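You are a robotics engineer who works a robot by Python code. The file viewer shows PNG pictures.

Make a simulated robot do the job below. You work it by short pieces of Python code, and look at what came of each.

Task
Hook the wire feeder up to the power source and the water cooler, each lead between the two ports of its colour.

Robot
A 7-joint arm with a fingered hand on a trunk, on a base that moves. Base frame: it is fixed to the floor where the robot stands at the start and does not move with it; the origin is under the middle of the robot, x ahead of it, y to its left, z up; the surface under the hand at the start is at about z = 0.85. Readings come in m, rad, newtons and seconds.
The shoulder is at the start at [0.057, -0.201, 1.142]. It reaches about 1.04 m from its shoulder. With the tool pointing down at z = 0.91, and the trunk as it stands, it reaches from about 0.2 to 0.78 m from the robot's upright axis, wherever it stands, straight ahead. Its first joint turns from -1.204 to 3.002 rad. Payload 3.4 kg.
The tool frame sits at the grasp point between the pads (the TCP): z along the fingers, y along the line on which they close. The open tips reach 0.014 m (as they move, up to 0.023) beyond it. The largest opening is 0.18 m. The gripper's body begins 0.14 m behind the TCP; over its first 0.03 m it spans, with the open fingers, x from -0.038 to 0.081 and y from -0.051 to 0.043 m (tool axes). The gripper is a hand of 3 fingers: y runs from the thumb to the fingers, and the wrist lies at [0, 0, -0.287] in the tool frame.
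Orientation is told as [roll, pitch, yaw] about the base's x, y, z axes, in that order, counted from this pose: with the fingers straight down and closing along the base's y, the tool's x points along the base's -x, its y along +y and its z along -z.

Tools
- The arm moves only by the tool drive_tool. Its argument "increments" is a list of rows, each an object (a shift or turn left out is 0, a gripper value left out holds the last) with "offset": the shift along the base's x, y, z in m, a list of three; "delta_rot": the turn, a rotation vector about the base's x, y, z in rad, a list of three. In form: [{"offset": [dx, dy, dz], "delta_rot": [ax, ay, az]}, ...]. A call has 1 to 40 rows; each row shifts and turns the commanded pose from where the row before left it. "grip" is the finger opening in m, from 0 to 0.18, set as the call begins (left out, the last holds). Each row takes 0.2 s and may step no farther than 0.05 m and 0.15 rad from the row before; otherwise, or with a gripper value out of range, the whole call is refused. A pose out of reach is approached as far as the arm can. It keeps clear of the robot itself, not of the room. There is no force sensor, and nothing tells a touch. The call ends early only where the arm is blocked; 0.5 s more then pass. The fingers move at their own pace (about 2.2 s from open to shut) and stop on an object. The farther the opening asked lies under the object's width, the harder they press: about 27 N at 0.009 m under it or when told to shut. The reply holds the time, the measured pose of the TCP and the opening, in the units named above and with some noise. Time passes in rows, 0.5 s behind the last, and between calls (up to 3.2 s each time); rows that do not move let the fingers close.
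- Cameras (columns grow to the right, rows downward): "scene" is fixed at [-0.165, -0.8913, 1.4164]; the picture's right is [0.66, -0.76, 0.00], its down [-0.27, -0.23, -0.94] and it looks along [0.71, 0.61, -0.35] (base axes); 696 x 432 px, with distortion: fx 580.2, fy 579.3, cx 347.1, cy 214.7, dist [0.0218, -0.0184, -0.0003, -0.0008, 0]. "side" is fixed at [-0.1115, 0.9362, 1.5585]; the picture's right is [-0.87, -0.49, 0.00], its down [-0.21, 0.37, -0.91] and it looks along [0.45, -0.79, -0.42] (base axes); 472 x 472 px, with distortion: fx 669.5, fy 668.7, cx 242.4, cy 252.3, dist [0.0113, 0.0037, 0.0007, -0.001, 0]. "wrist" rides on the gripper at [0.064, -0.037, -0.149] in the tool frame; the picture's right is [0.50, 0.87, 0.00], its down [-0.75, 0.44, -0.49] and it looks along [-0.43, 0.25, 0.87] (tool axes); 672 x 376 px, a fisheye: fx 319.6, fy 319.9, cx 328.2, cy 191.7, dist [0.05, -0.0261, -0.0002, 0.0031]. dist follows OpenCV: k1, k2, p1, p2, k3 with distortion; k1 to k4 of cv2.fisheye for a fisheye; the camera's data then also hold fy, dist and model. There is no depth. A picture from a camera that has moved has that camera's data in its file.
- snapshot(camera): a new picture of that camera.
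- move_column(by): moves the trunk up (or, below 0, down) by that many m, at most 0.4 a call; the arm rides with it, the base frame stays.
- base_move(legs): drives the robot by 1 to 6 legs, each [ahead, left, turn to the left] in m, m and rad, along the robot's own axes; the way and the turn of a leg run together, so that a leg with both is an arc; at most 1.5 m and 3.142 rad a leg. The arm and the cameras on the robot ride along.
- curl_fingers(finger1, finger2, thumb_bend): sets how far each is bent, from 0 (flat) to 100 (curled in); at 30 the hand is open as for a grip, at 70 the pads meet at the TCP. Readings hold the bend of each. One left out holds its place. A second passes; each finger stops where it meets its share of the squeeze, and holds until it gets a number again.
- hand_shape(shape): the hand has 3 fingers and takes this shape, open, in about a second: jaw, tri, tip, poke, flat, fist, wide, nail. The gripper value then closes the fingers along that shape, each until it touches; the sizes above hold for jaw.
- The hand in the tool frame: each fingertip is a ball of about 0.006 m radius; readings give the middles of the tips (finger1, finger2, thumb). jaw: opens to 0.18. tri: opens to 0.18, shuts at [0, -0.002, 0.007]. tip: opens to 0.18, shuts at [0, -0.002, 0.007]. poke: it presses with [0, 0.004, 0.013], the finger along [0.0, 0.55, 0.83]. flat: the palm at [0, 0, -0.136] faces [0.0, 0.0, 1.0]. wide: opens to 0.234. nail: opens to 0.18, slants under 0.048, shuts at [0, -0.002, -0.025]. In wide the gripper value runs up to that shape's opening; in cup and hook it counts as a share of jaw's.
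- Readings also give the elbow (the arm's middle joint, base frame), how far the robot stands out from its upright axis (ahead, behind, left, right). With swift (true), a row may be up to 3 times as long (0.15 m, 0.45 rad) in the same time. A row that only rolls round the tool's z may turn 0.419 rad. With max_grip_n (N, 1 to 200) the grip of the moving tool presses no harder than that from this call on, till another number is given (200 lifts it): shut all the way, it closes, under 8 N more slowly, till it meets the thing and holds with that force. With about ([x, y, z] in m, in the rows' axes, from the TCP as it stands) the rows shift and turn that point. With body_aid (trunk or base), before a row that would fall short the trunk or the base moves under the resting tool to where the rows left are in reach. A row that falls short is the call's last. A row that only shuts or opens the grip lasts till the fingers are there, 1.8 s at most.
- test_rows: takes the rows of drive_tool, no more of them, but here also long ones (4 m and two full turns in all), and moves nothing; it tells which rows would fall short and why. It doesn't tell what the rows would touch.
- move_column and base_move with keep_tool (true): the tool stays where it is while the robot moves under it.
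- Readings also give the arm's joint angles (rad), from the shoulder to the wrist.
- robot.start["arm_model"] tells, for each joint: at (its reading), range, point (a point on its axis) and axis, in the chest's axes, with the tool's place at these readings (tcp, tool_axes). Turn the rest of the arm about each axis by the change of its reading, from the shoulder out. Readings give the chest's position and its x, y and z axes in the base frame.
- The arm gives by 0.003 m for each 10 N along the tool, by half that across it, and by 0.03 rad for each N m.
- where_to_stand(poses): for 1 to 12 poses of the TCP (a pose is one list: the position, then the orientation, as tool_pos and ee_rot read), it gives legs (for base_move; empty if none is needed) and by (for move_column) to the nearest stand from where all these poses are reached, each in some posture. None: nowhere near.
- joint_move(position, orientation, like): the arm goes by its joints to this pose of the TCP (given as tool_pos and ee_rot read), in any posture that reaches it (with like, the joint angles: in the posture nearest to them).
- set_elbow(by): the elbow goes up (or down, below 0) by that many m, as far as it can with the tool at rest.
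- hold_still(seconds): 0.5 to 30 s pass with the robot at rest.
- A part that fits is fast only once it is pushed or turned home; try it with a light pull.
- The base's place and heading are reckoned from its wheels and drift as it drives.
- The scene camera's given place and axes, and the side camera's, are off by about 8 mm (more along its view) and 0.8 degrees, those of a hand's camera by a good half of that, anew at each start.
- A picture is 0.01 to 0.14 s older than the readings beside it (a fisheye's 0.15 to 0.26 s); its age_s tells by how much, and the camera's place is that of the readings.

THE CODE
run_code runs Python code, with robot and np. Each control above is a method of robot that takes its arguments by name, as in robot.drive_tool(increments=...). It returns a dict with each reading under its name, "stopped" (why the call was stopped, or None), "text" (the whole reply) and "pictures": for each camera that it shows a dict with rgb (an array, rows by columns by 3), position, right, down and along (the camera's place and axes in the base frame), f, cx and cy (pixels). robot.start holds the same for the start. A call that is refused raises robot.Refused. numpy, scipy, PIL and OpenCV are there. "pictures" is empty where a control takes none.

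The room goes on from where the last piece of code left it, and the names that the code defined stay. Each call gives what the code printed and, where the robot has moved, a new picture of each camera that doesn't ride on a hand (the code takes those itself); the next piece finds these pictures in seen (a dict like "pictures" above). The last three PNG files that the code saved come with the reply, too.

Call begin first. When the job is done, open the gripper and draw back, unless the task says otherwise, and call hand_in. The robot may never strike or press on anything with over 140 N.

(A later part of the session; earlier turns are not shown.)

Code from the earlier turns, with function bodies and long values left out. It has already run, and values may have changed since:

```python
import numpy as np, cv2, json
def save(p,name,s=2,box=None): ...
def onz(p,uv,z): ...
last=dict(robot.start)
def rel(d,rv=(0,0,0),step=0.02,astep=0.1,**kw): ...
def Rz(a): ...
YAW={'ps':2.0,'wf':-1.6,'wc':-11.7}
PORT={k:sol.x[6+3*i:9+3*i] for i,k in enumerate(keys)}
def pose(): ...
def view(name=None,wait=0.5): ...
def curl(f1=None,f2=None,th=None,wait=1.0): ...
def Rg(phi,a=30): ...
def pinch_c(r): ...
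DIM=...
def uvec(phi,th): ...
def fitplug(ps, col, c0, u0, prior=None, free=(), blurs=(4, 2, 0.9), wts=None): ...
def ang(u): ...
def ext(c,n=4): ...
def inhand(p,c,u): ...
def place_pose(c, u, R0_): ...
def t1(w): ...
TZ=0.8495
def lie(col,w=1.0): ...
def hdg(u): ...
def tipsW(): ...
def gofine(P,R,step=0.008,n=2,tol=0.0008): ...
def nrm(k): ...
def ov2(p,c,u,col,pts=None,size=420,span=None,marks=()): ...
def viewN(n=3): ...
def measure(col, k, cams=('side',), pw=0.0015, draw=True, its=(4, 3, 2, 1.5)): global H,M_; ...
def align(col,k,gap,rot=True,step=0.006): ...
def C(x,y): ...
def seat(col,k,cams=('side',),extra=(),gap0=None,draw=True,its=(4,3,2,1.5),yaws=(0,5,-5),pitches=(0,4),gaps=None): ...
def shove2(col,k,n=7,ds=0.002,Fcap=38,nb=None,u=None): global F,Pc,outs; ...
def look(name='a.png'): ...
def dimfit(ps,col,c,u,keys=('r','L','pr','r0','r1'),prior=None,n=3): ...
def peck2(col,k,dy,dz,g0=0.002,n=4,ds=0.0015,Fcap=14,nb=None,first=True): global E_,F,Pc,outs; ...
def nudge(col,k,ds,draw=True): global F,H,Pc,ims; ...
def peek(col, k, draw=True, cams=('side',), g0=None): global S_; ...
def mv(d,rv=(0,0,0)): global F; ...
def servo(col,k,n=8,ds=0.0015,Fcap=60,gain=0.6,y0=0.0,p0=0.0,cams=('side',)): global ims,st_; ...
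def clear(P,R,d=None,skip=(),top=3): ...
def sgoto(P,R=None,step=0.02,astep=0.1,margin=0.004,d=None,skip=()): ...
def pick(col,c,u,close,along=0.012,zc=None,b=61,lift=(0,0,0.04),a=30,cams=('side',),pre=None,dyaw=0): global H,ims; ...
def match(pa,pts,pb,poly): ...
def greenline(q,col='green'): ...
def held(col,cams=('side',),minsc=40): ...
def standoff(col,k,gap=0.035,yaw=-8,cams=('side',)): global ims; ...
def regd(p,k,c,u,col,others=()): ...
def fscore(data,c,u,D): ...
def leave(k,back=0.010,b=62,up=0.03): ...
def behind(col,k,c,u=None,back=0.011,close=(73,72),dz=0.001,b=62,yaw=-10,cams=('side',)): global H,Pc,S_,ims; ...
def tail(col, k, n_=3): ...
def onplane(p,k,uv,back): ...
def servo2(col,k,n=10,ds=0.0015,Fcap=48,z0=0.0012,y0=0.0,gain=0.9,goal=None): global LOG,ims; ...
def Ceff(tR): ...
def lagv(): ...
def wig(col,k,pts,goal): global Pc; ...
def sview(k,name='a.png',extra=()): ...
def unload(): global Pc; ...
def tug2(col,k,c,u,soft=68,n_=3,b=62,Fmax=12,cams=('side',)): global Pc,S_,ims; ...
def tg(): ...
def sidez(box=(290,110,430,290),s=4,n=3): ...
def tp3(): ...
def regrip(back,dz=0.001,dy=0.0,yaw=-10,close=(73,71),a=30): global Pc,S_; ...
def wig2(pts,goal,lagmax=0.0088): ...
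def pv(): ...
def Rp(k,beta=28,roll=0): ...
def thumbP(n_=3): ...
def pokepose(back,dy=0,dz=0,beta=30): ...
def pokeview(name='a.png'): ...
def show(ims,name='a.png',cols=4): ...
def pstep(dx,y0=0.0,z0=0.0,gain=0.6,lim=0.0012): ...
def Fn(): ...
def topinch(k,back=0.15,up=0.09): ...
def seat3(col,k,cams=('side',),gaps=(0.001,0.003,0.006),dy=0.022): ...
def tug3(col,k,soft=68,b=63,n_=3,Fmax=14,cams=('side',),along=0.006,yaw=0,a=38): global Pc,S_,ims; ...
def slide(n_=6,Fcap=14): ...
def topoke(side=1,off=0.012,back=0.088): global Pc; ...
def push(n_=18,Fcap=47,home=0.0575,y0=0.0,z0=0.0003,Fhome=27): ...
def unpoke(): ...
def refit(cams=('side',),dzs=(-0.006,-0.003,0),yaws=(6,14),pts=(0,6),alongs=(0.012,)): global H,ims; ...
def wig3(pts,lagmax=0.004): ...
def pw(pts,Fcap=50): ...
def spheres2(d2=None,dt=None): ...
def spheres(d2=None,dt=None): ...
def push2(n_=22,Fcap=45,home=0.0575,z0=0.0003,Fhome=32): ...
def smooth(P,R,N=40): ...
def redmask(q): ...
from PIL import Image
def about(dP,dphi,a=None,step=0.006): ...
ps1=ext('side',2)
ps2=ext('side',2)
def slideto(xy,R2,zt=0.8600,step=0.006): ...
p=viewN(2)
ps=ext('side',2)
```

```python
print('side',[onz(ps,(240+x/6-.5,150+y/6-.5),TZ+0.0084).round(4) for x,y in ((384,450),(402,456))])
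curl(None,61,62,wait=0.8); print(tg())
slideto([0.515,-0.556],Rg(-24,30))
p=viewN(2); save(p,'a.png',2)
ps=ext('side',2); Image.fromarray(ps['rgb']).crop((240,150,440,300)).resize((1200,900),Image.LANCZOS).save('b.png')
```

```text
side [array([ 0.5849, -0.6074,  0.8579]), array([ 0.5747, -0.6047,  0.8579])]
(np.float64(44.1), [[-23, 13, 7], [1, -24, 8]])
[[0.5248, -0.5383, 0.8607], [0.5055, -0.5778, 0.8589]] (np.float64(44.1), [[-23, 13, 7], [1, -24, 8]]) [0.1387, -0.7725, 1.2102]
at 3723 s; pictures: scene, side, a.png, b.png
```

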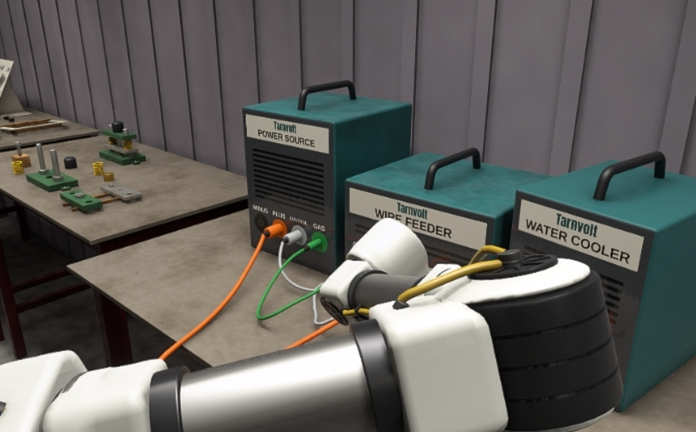

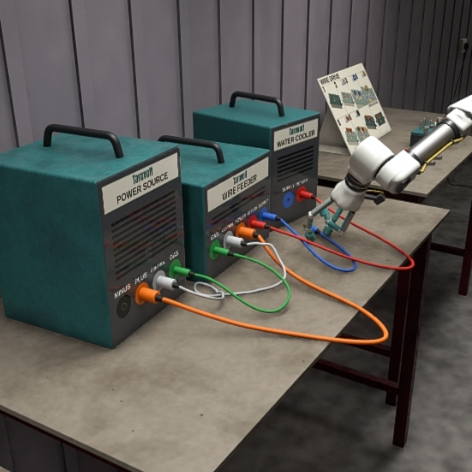

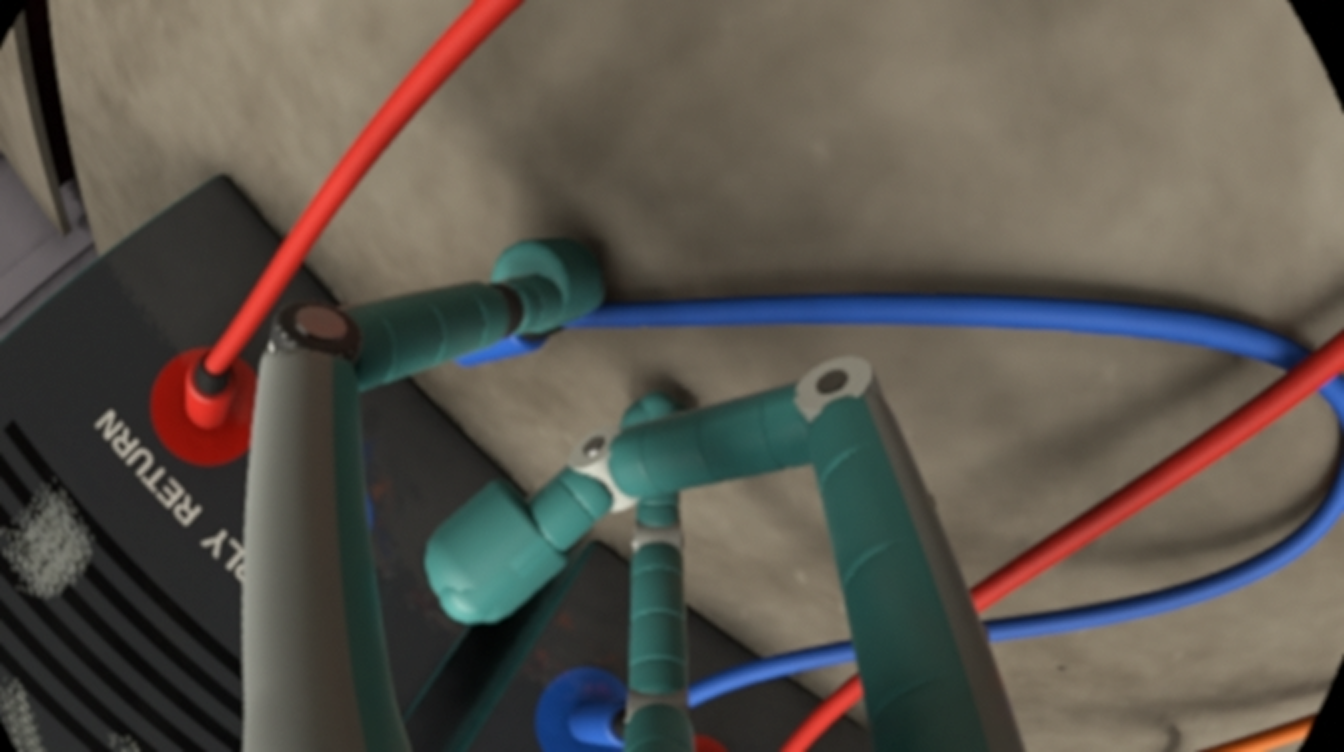

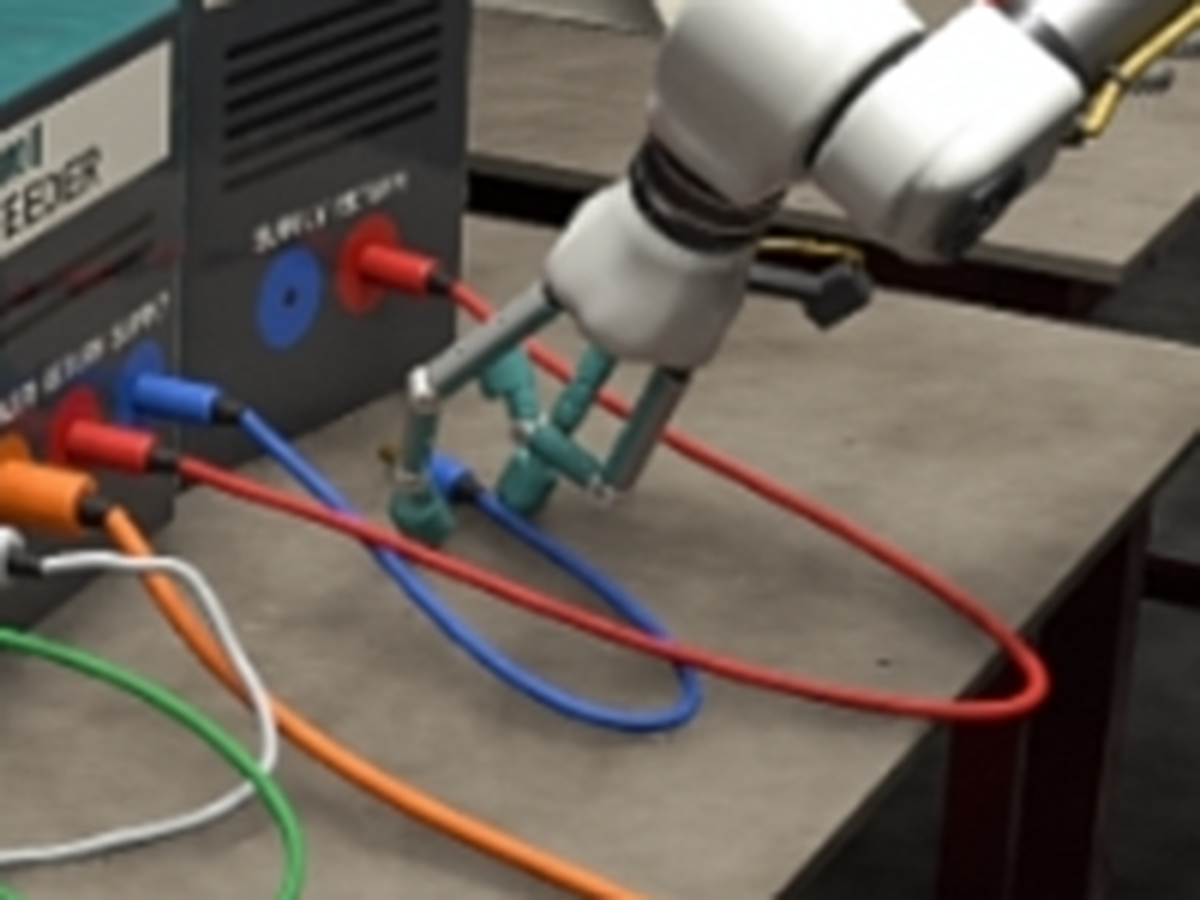

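```python
col='blue'; k='wc_sup'; n=nrm(k); lf=np.cross([0,0,1.],n); D=DIM[col]
c0=np.array([0.539,-0.589,TZ+0.0084]); u0=uvec(np.radians(-22),0)
c,u,_=fitplug([p,ps],col,c0,u0,prior=lie(col,2)); print(c.round(4),ang(u))
ims=[ov2(p,c,u,col,size=400,span=130),ov2(ps,c,u,col,size=400,span=50)]
slideto((c-u*0.010)[:2]+np.cross([0,0,1],u)[:2]*0.003,Rg(hdg(u)-8,30))
p=viewN(2); ps=ext('side',2)
c,u,_=fitplug([p,ps],col,c,u,prior=lie(col,2)); print(c.round(4),ang(u),clear(*pose()))
ims+=[ov2(p,c,u,col,size=400,span=130),ov2(ps,c,u,col,size=400,span=50)]; show(ims,'b.png'); save(p,'a.png',2)
```

```text
[ 0.536  -0.5861  0.8583] [-22.8  -2.6]
[[0.5399, -0.5591, 0.8629], [0.5162, -0.5962, 0.8611]] (np.float64(44.1), [[-23, 13, 7], [1, -24, 8]]) [0.1469, -0.7612, 1.2171]
[ 0.5343 -0.5849  0.8579] [-25.8   1.2] [(0.0504, 'f2u', 'wf_sup'), (0.0565, 'f2m', 'wf_sup'), (0.0675, 'f2k', 'wf_sup')]
at 3725 s; pictures: scene, side, b.png, a.png
```

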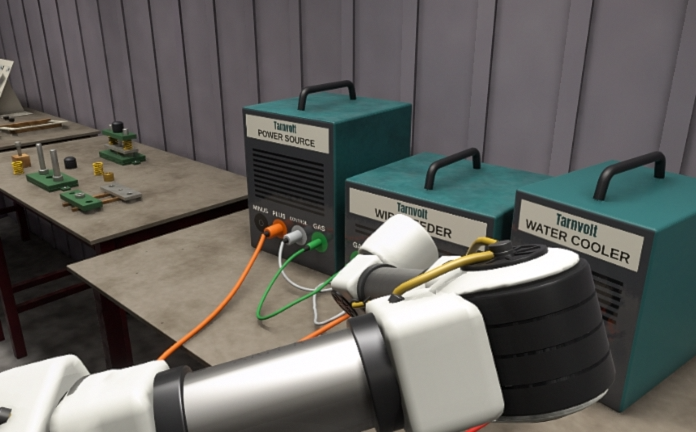

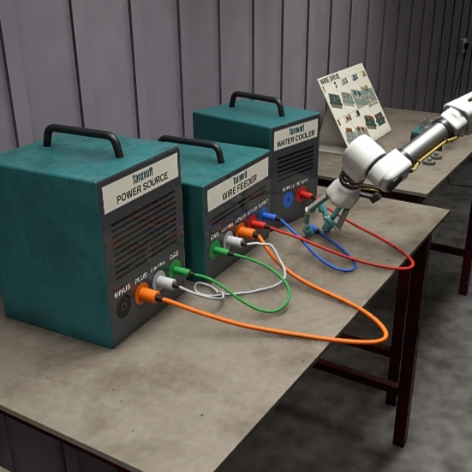

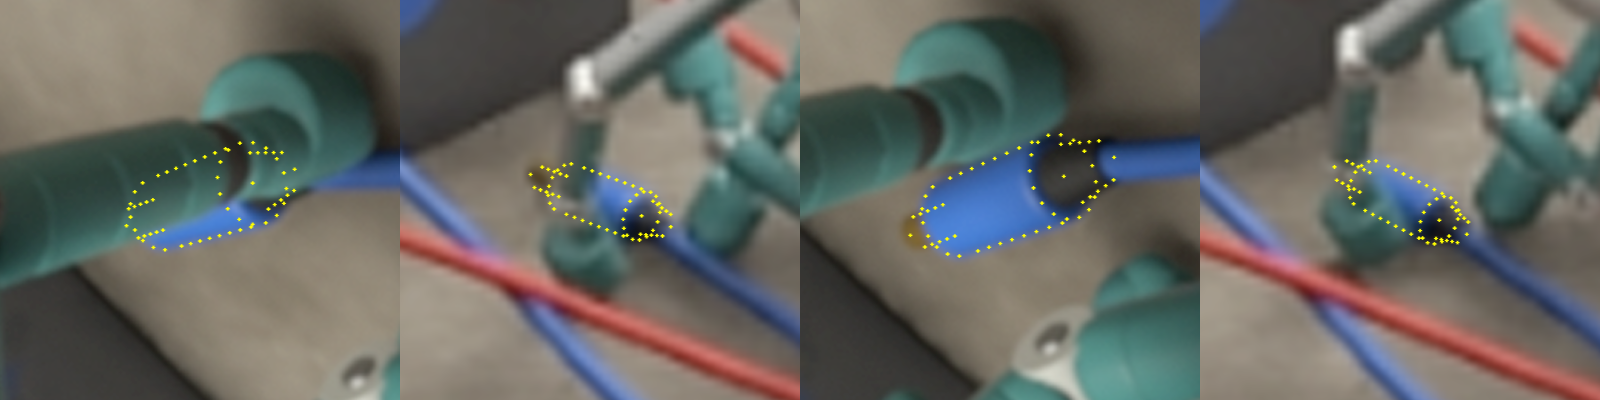

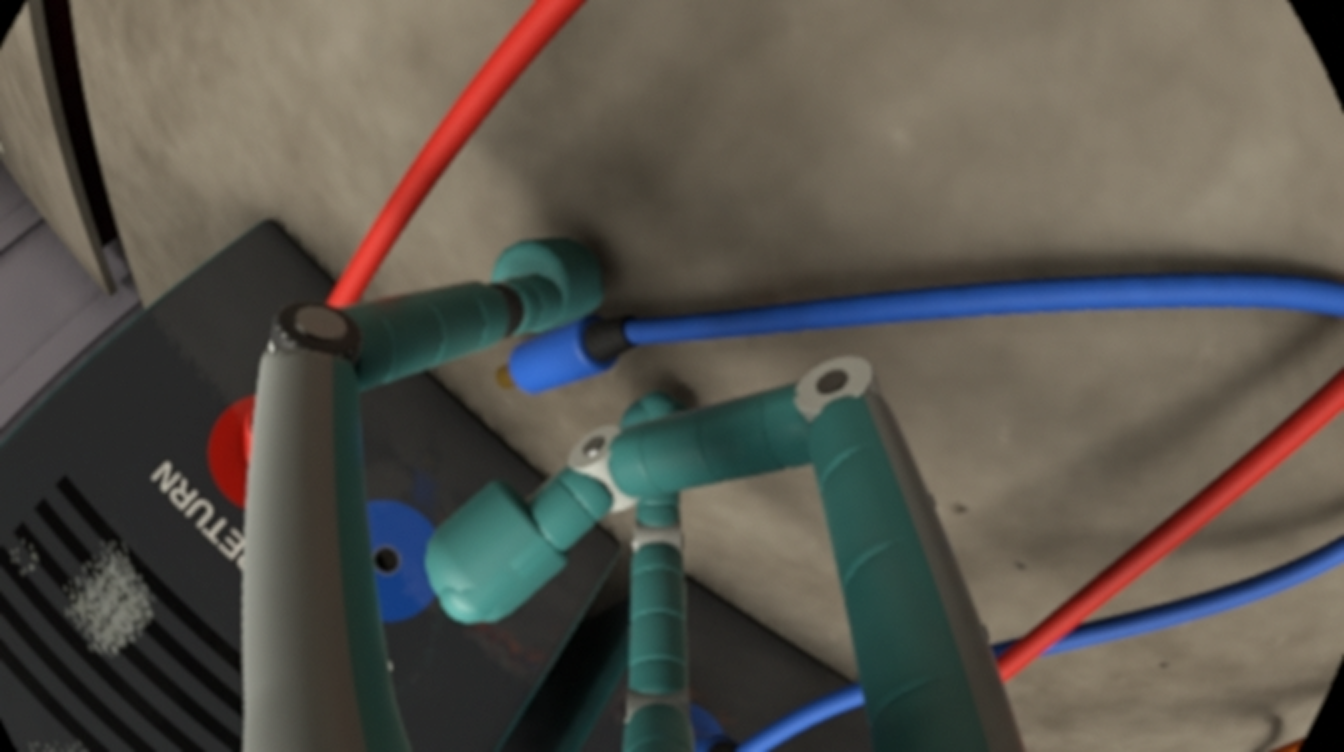

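```python
along=0.012; dyaw=-8; a=30
c[2]=TZ+D['r']; u=np.array([u[0],u[1],0]); u/=np.linalg.norm(u)
R_=Rg(hdg(u)+dyaw,a); G=c+along*u; G[2]=max(G[2],0.86); P_=G-R_@pinch_c(D['r'])
T=P_+np.array(last['fingertips'])@R_.T; P_[2]+=max(0,0.8598-T[1:,2].min())
print(clear(P_,R_)); gofine(P_,R_,step=0.004)
p0=viewN(2); c1,u1,_=fitplug([p0],col,c,u,prior=lambda cc,uu:np.r_[(cc[2]-c[2])/0.0003,(uu[2]-0.02)/0.01,(cc-c)[:2]/0.004]); d=(c1+along*u1)-(c+along*u); d[2]=0; print('near fit',(d*1e3).round(1),ang(u1))
print('tips',tipsW()[1:].round(4).tolist(),'along',((tipsW()[1:]-c1)@u1).round(4),'lat',((tipsW()[1:]-c1)@np.cross([0,0,1],u1)).round(4))
show([ov2(p0,c1,u1,col,size=500,span=130)],'b.png')
```

```text
[(0.0486, 'thk', 'wc_ret'), (0.0496, 'f2u', 'wf_sup'), (0.0516, 'thm', 'wc_ret')]
near fit [0.6 0.4 0. ] [-26.1   1.1]
tips [[0.562, -0.5732, 0.8626], [0.5364, -0.609, 0.8607]] along [0.0194 0.0121] lat [ 0.022  -0.0214]
at 3727 s; pictures: scene, side, b.png
```

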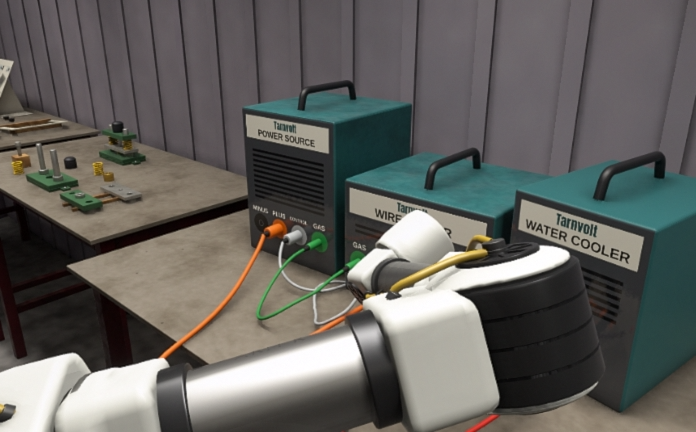

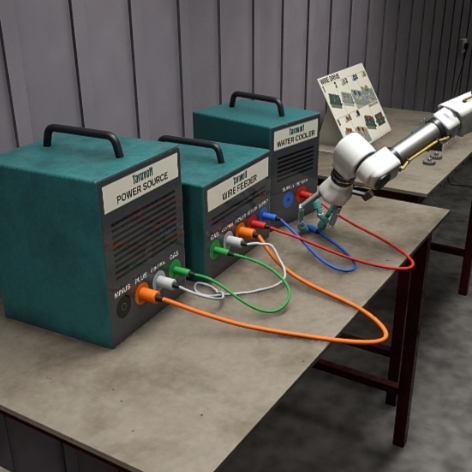

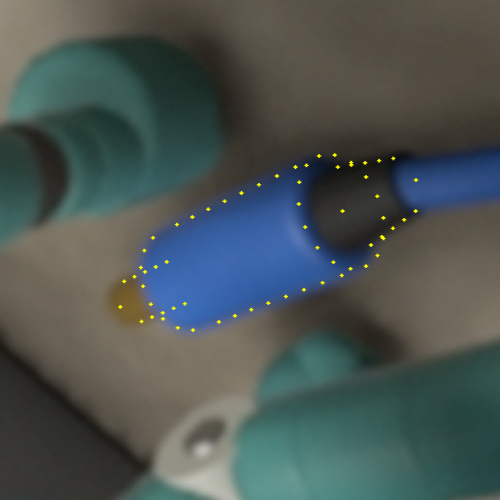

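```python
rel([0,0,-0.0008],step=0.002)
curl(None,66,66,wait=0.5); curl(None,73,72); p1=view(); print('closed',(np.array(last['fingertips'][1:])*1e3).round().tolist(),last['bend'])
rel([-0.008,0.003,0.045],step=0.008)
uu=Rz(dyaw+14)@u; tc=p1['tp']+p1['tR']@p1['tips'][1:].mean(0); cc=tc-uu*(along+0.002); cc[2]=c[2]
H=inhand(p1,cc,uu); ims=[ov2(p1,cc,uu,col,size=400,span=130)]
p,c,u=held(col,('side',)); ims=[cv2.resize(i,(400,400)) for i in ims]; show(ims,'a.png',4); save(p,'b.png',1.5); print('along',((tipsW()[1:].mean(0)-c)@u).round(4))
```

```text
closed [[-9.0, 10.0, 7.0], [0.0, -13.0, 9.0]] [100.0, 67.0, 68.0]
mask fit [ 0.5342 -0.5821  0.8918] [-18.4   4.2]
0 0 56 [ 0.5339 -0.5814  0.8911] [-19.6   6.5]
0 6 56 [ 0.534  -0.5814  0.8911] [-19.6   6.6]
0 -6 55 [ 0.534  -0.5814  0.8911] [-19.6   6.4]
score 56 c [ 0.5339 -0.5814  0.8911] ang [-19.6   6.5] hand [ 2.1  4.6 13.4] [-0.893 -0.234  0.385] tips [[-9.0, 10.0, 7.0], [0.0, -13.0, 9.0]] [100.0, 67.0, 68.0]
along 0.0053
at 3734 s; pictures: scene, side, a.png, b.png
```

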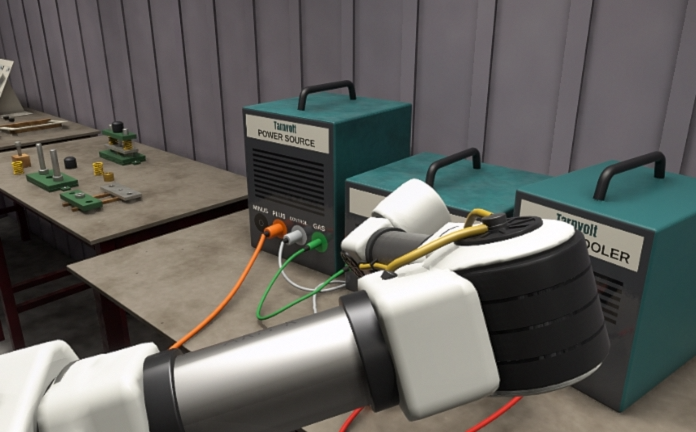

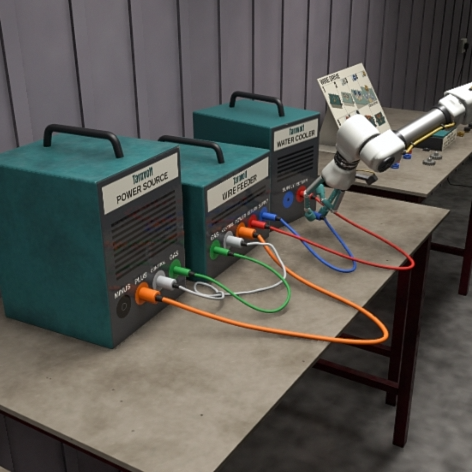

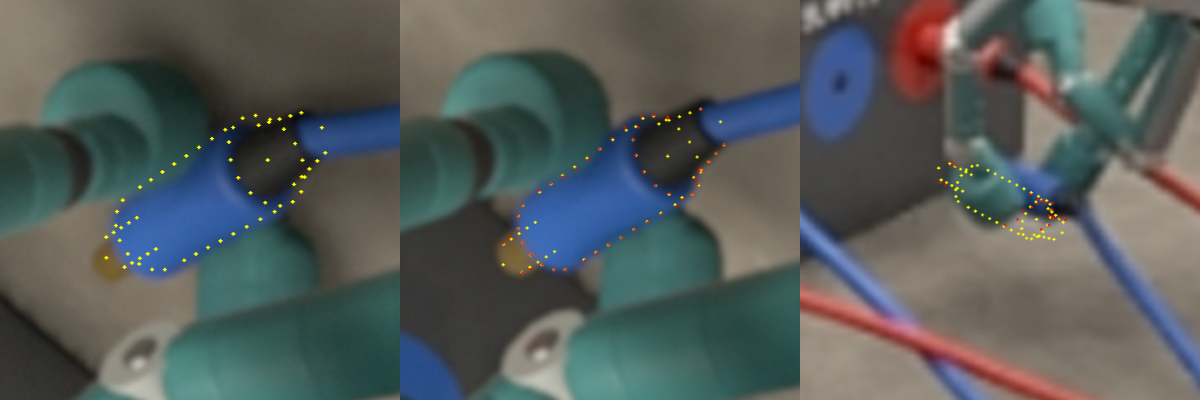

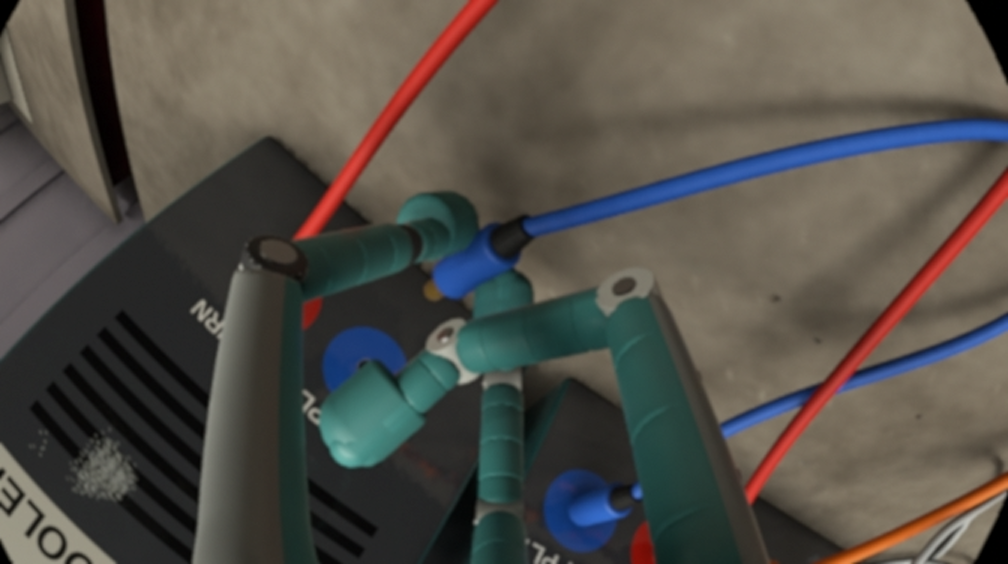

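```python
R_=Rg(YAW['wc']-14,30); m=np.array(last['fingertips'][1:]).mean(0)
G=PORT[k]-n*(D['L']+D['pL']-0.012+0.035)+[0,0,0.003]
print(clear(G-R_@m,R_)); sgoto(G-R_@m,R_,step=0.008)
p,c,u=refit(cams=('side',),dzs=(-0.003,0.001),yaws=(14,),pts=(0,4),alongs=(0.012,))
```

```text
[(0.034, 'thc', 'wc_ret'), (0.0404, 'thk', 'wc_ret'), (0.0602, 'f2c', 'wc_ret')]
71 [-15.3   2.6   1.1] [-9.2  1.9]
71 [-15.3   2.6   1.2] [-9.2  1.9]
71 [-15.3   2.6   1.2] [-9.2  1.9]
64 [-3.1  1.   0.1] [-12.2  62.8]
(array([ 0.0083,  0.001 , -0.0004]), array([-0.8746, -0.1865,  0.4476]))
at 3736 s; pictures: scene, side, a.png
```

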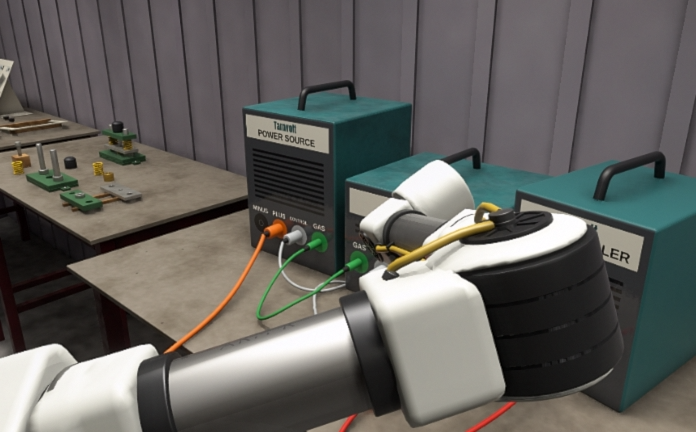

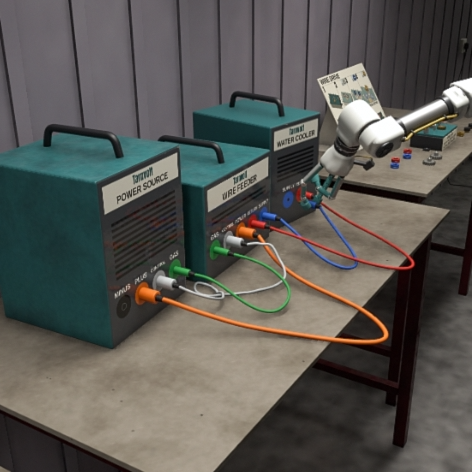

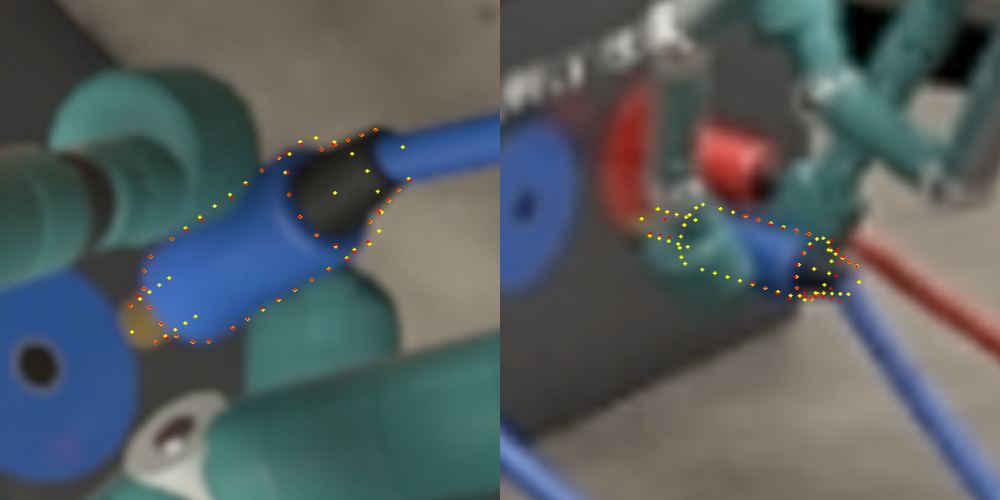

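```python
P_,R_=place_pose(PORT[k]-n*(D['L']+D['pL']+0.022),n,Rg(YAW['wc']-14,30)); sgoto(P_,R_,step=0.006)
ims=[]; measure(col,k); align(col,k,0.012); measure(col,k); align(col,k,0.006); measure(col,k); measure(col,k); show(ims); print(clear(*pose()))
```

```text
gap 21.0 dy -1.1 dz 0.0 yaw -0.1 pitch 0.1 | hand [ 8.2  1.1 -0.1] off [0.4 0.4 0.6] [([-0.2, 1.2], 35), ([-0.3, 0.2], 0)]
gap 11.8 dy 0.7 dz 0.4 yaw -0.0 pitch 0.3 | hand [8.  1.3 0.7] off [0.3 0.6 0.4] [([0.3, 1.0], 28), ([-0.3, 0.2], 0)]
gap 6.9 dy -0.0 dz -0.1 yaw 0.1 pitch -0.5 | hand [8.  1.2 0.7] off [0.6 1.  0.9] [([0.2, 2.1], 24), ([-0.3, 0.2], 0)]
gap 7.0 dy 0.0 dz -0.1 yaw 0.0 pitch -0.4 | hand [8.  1.3 0.7] off [0.7 1.  0.9] [([0.2, 2.3], 24), ([-0.3, 0.2], 0)]
[(0.0237, 'thc', 'wc_ret'), (0.0258, 'thk', 'wc_ret'), (0.0284, 'f2k', 'wc')]
at 3741 s; pictures: scene, side, a.png
```

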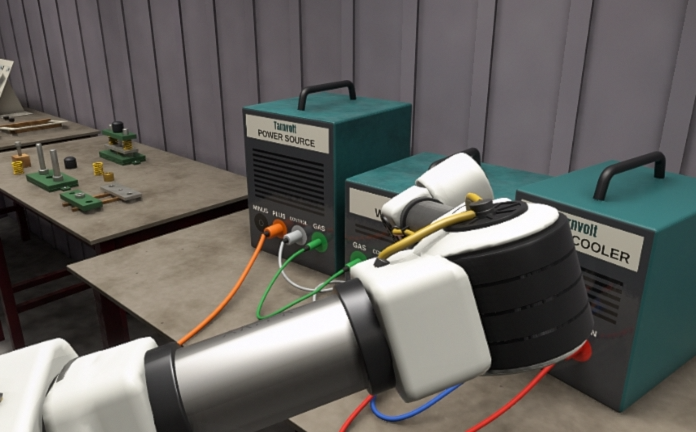

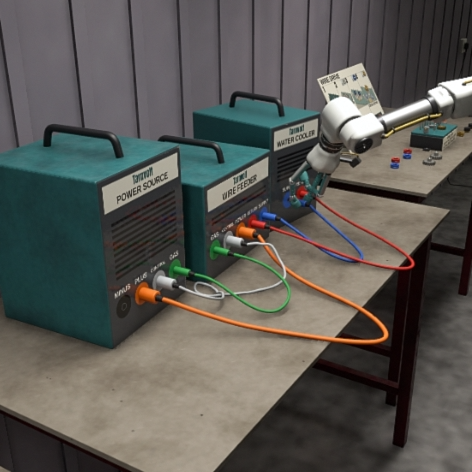

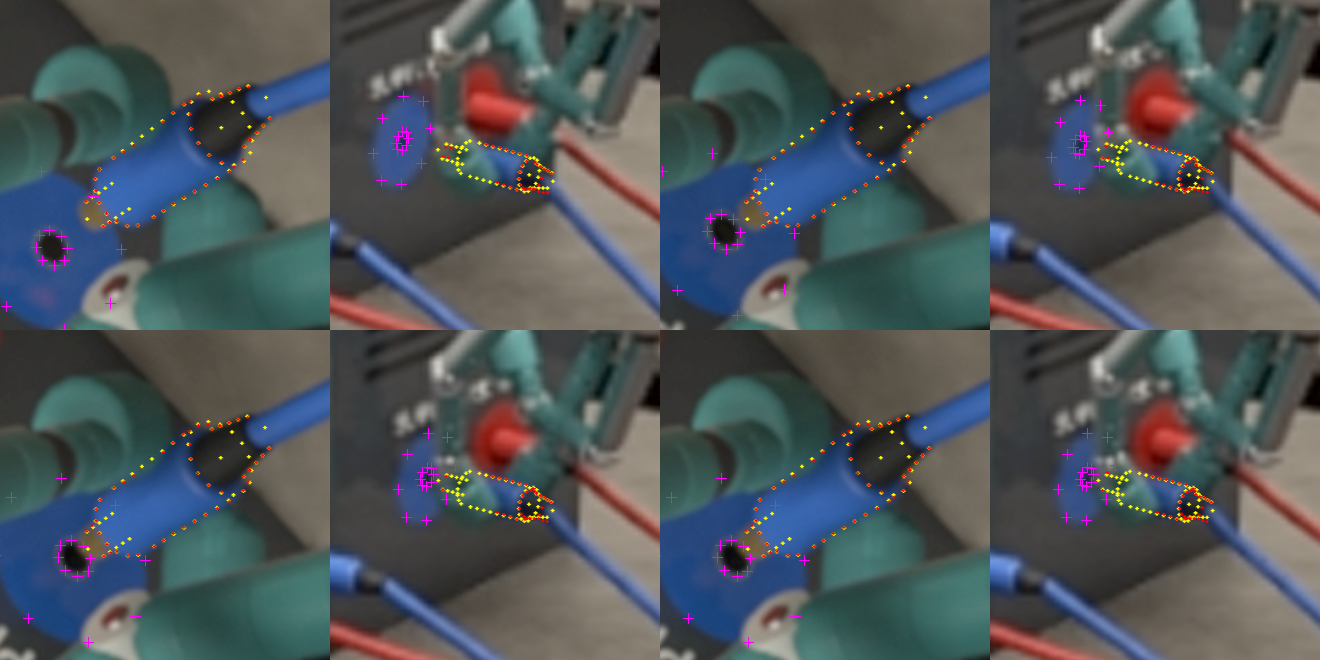

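```python
peck2(col,k,0,0.0006,g0=0.004,n=7,Fcap=14)
```

```text
cmd 0.0 moved 0.2 F [-1.  1. -1.] [[-9, 10, 7], [0, -13, 9]] ([0.7, -1.2], 24)
cmd 1.5 moved 1.6 F [-4. -4. -7.] [[-9, 10, 7], [0, -13, 9]] ([-0.5, 0.5], 22)
cmd 3.0 moved 2.3 F [ 2. -4. -2.] [[-9, 10, 7], [0, -13, 9]] ([1.3, 0.9], 20)
cmd 4.5 moved 4.7 F [-0. 11. -6.] [[-8, 10, 5], [0, -13, 9]] ([-1.5, 0.5], 18)
cmd 6.0 moved 5.1 F [ 6. 12. -6.] [[-8, 12, 6], [0, -13, 9]] ([-1.5, 0.8], 17)
cmd 7.5 moved 6.5 F [ 7.  9. -2.] [[-4, 8, 3], [0, -13, 9]] ([-0.4, -1.7], -16)
cmd 9.0 moved 9.2 F [ 1. 13. -5.] [[-3, 8, 4], [0, -13, 9]] ([-0.8, -0.2], -15)
cmd 10.5 moved 9.6 F [ 8. 15. -3.] [[-2, 8, 4], [0, -13, 9]] ([-0.9, -0.7], -15)
at 3751 s; pictures: scene, side, a.png
```

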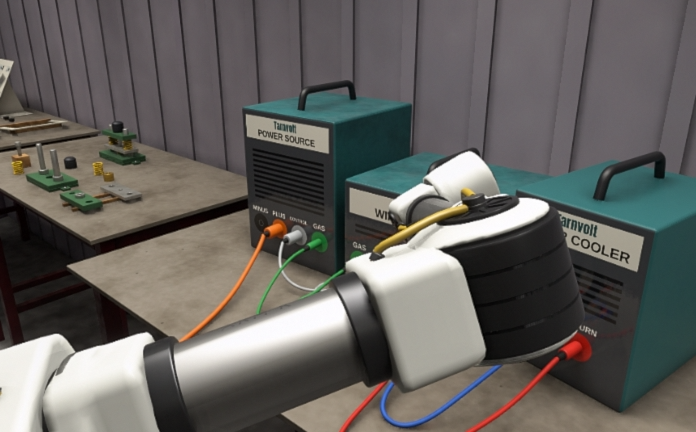

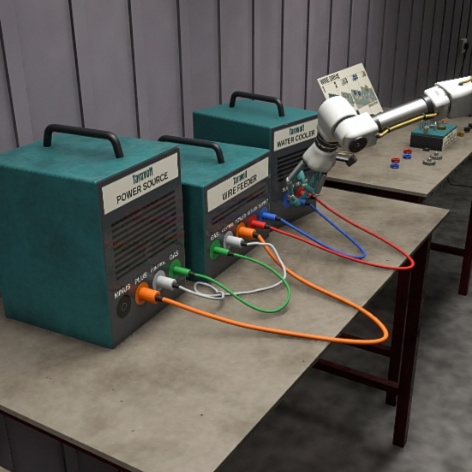

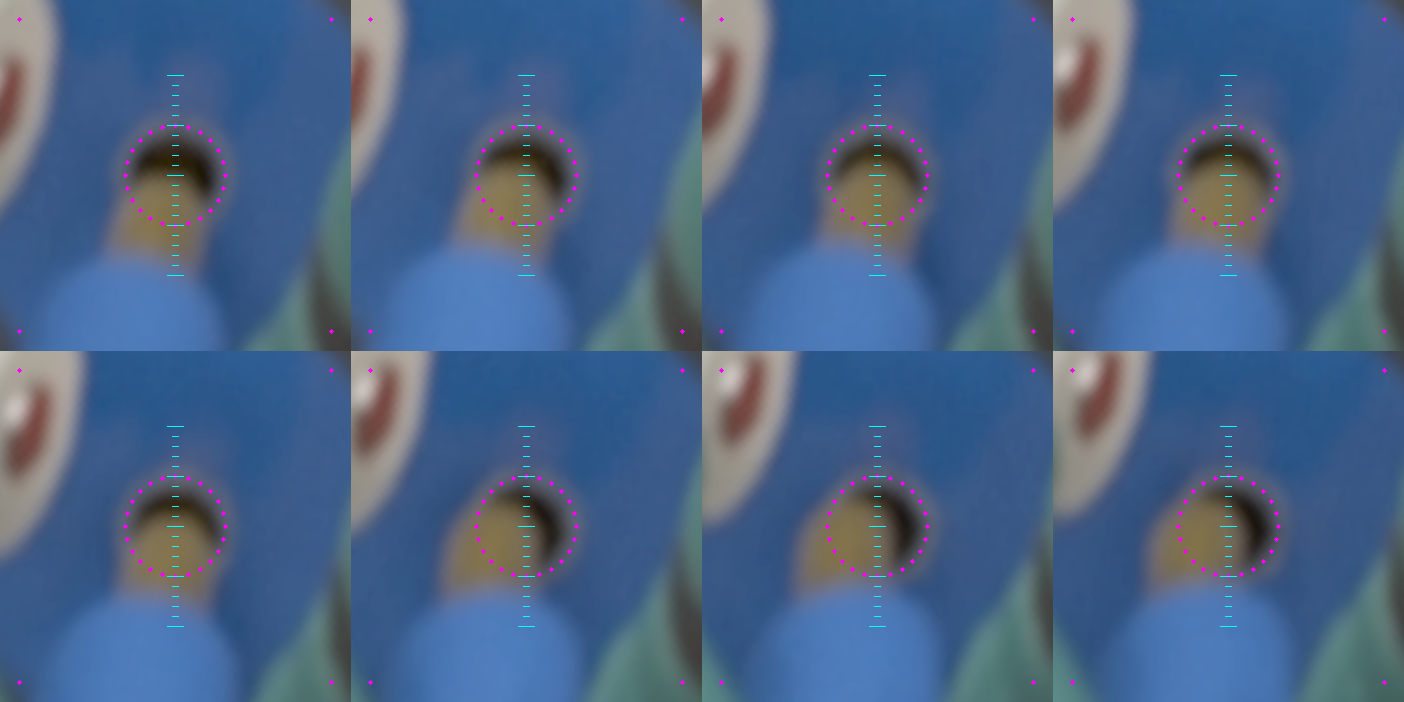

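```python
rel(-n*0.004,step=0.002); print(tg()); rel(-n*0.008,step=0.003); print(tg())
p=viewN(2); save(p,'b.png',2)
ims=[]; measure(col,k,pw=0.003); show(ims)
```

```text
(np.float64(21.4), [[-2, 8, 4], [0, -13, 9]])
(np.float64(21.4), [[-2, 8, 4], [0, -13, 9]])
gap 5.3 dy -1.4 dz -5.3 yaw -0.1 pitch -8.3 | hand [ 7.5 -0.3 -1.7] off [ 0.3 -0.8  0.4] [([-1.5, -0.2], 24), ([-0.3, 0.2], 0)]
at 3753 s; pictures: scene, side, b.png, a.png
```

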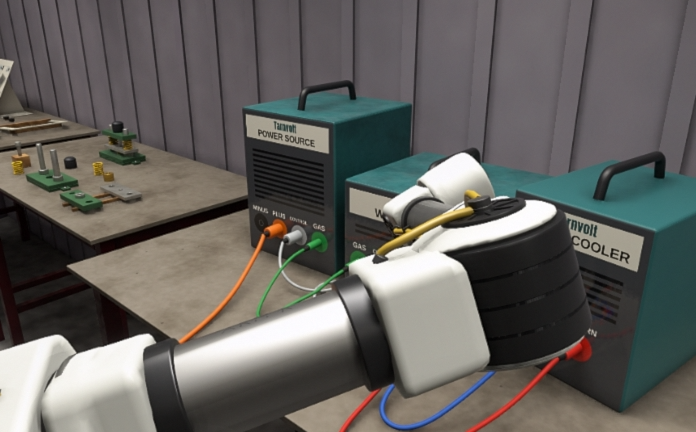

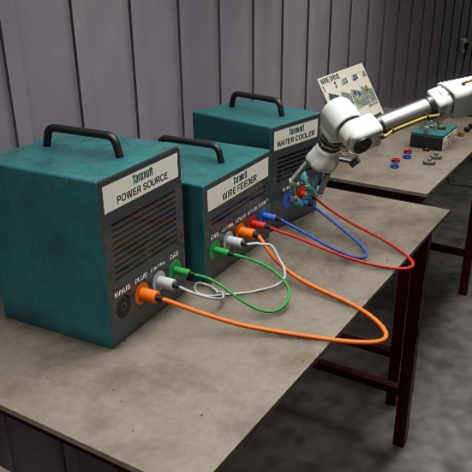

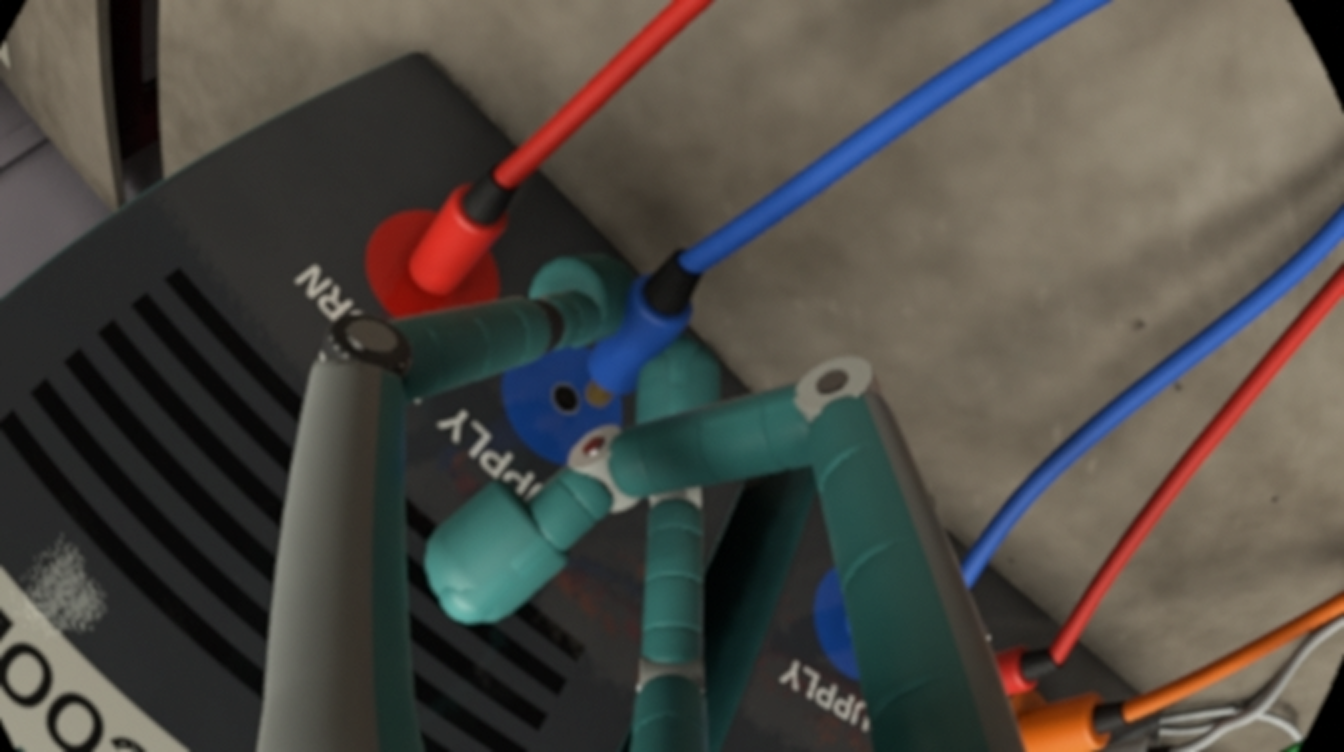

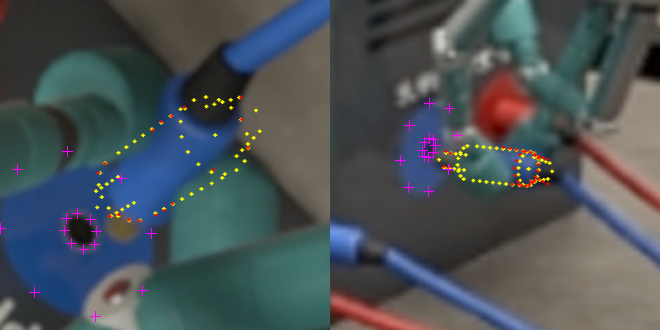

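```python
rel(-n*0.010,step=0.004)
p,c,u=refit(cams=('side',),dzs=(-0.002,0.002),yaws=(30,38),pts=(0,-6),alongs=(0.012,0.016))
T=tipsW()[1:]-c; lfu=np.cross([0,0,1],u); print('along',(T@u).round(4),'lat',(T@lfu).round(4),'z',T[:,2].round(4))
```

```text
70 [-15.3  -2.1   0.1] [2.8 1. ]
69 [-15.4  -2.1   0.2] [2.8 1. ]
69 [-15.3  -2.1   0.1] [2.8 1. ]
69 [-15.4  -2.1   0.2] [2.8 1. ]
69 [-15.3  -2.1   0.1] [2.9 1. ]
(array([ 0.0135, -0.0049,  0.0007]), array([-0.9245,  0.0459,  0.3784]))
along [0.0157 0.0151] lat [ 0.012  -0.0094] z [ 0.0002 -0.0004]
at 3755 s; pictures: scene, side, a.png
```

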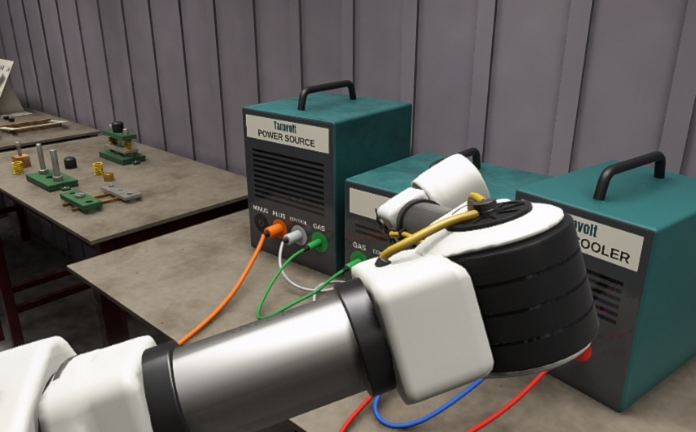

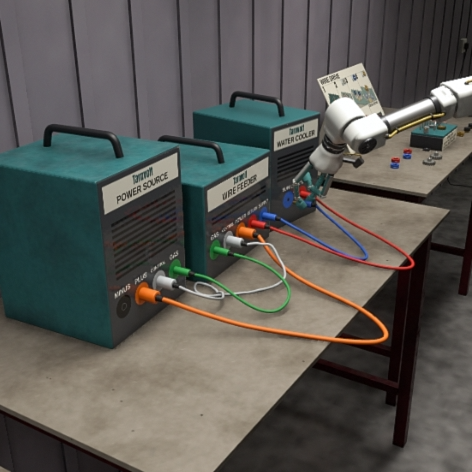

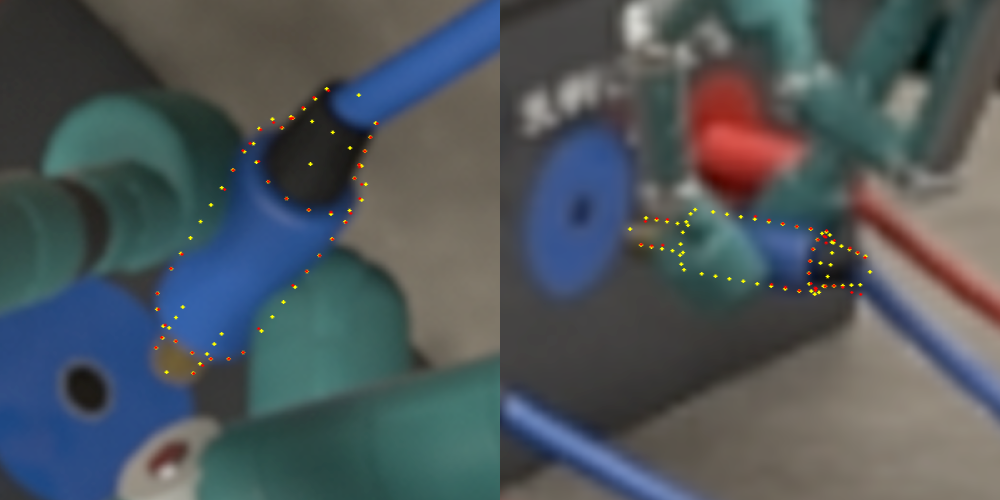

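```python
R0_=pose()[1]
Pi,Ri=place_pose(PORT[k]-n*(D['L']+D['pL']-0.010),n,R0_); print('inserted',clear(Pi,Ri),t1([(Pi,Ri)]))
P_,R_=place_pose(PORT[k]-n*(D['L']+D['pL']+0.018),n,R0_); sgoto(P_,R_,step=0.005,astep=0.06)
ims=[]; measure(col,k); align(col,k,0.010); measure(col,k); align(col,k,0.006); measure(col,k); measure(col,k); show(ims); print(clear(*pose()))
```

```text
inserted [(0.0026, 'f2u', 'wc'), (0.0038, 'f2k', 'wc'), (0.0052, 'f2m', 'wc')] every row is in reach
gap 18.3 dy -0.2 dz -0.1 yaw 0.1 pitch -0.4 | hand [13.9 -5.2 -0.2] off [0.9 0.9 1. ] [([0.2, 2.4], 29), ([-0.3, 0.2], 0)]
gap 9.3 dy -0.5 dz 0.1 yaw -0.2 pitch 0.4 | hand [14.3 -5.2 -0.8] off [0.1 0.1 0.1] [([0.1, 0.2], 26), ([-0.3, 0.2], 0)]
gap 6.6 dy -0.3 dz 0.8 yaw 0.1 pitch 0.3 | hand [14.2 -5.1 -0.4] off [0.5 0.1 0.6] [([-0.4, 1.1], 22), ([-0.3, 0.2], 0)]
gap 6.7 dy 0.3 dz 0.9 yaw 0.1 pitch 0.3 | hand [14.2 -5.1 -0.4] off [ 0.5 -0.   0.7] [([-0.7, 1.2], 24), ([-0.3, 0.2], 0)]
[(0.0181, 'f2u', 'wc'), (0.0191, 'f2k', 'wc'), (0.0206, 'f2m', 'wc')]
at 3760 s; pictures: scene, side, a.png
```

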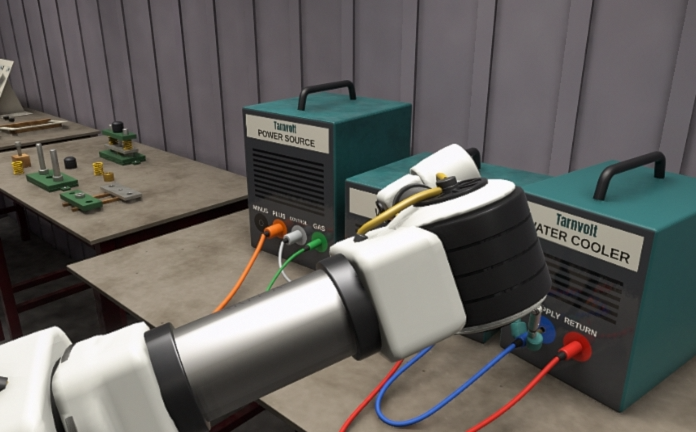

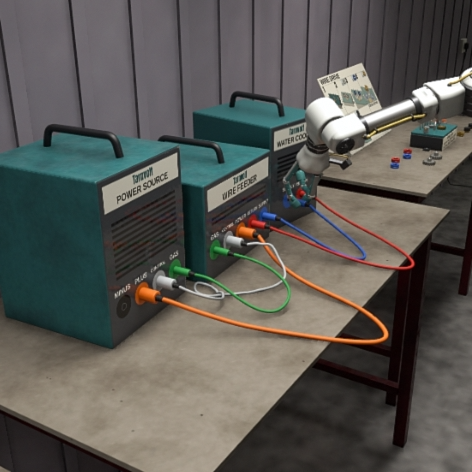

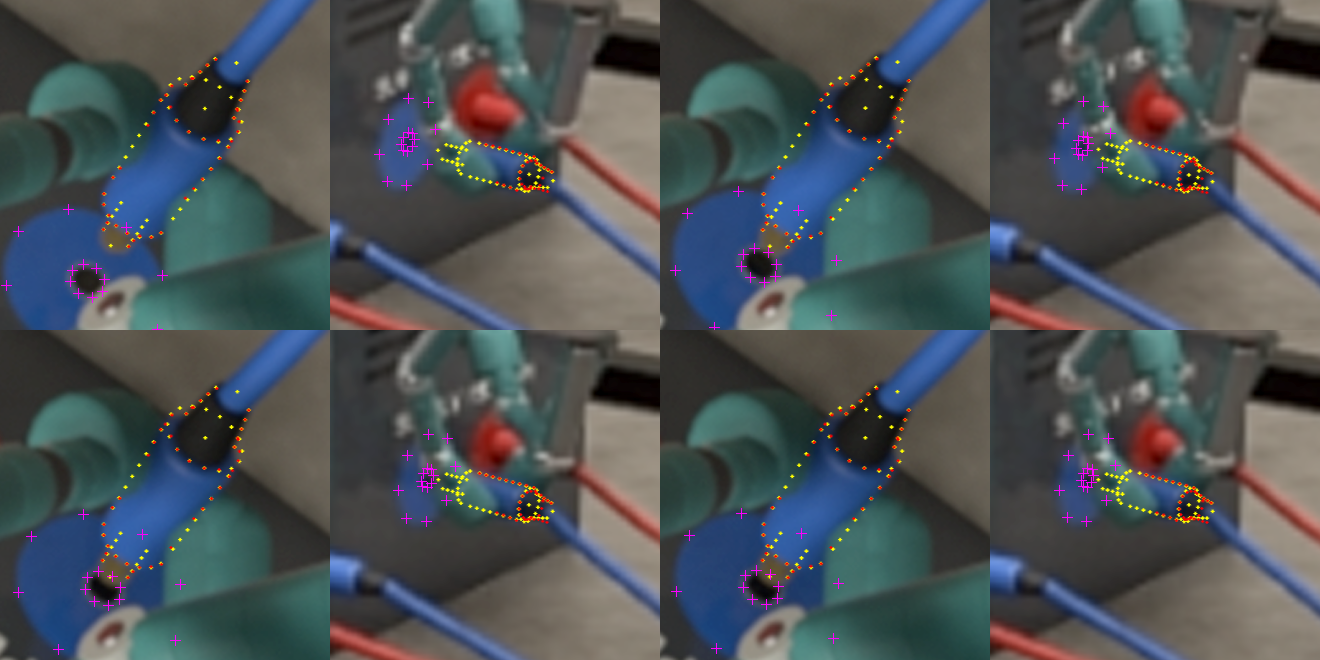

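```python
peck2(col,k,0,0.0019,g0=0.004,n=3,ds=0.001,Fcap=10)
```

```text
cmd 0.0 moved 0.1 F [-1. -0. -1.] [[-2, 8, 4], [0, -13, 9]] ([0.0, 1.3], 20)
cmd 1.0 moved 0.6 F [4. 1. 4.] [[-2, 8, 4], [0, -13, 9]] ([0.7, -0.3], 19)
cmd 2.0 moved 1.9 F [-0. -9.  5.] [[-2, 8, 4], [0, -13, 9]] ([2.0, 0.3], 14)
cmd 3.0 moved 2.5 F [ 2. -7.  4.] [[-2, 8, 4], [0, -13, 9]] ([1.7, -0.0], -11)
at 3764 s; pictures: scene, side, a.png
```

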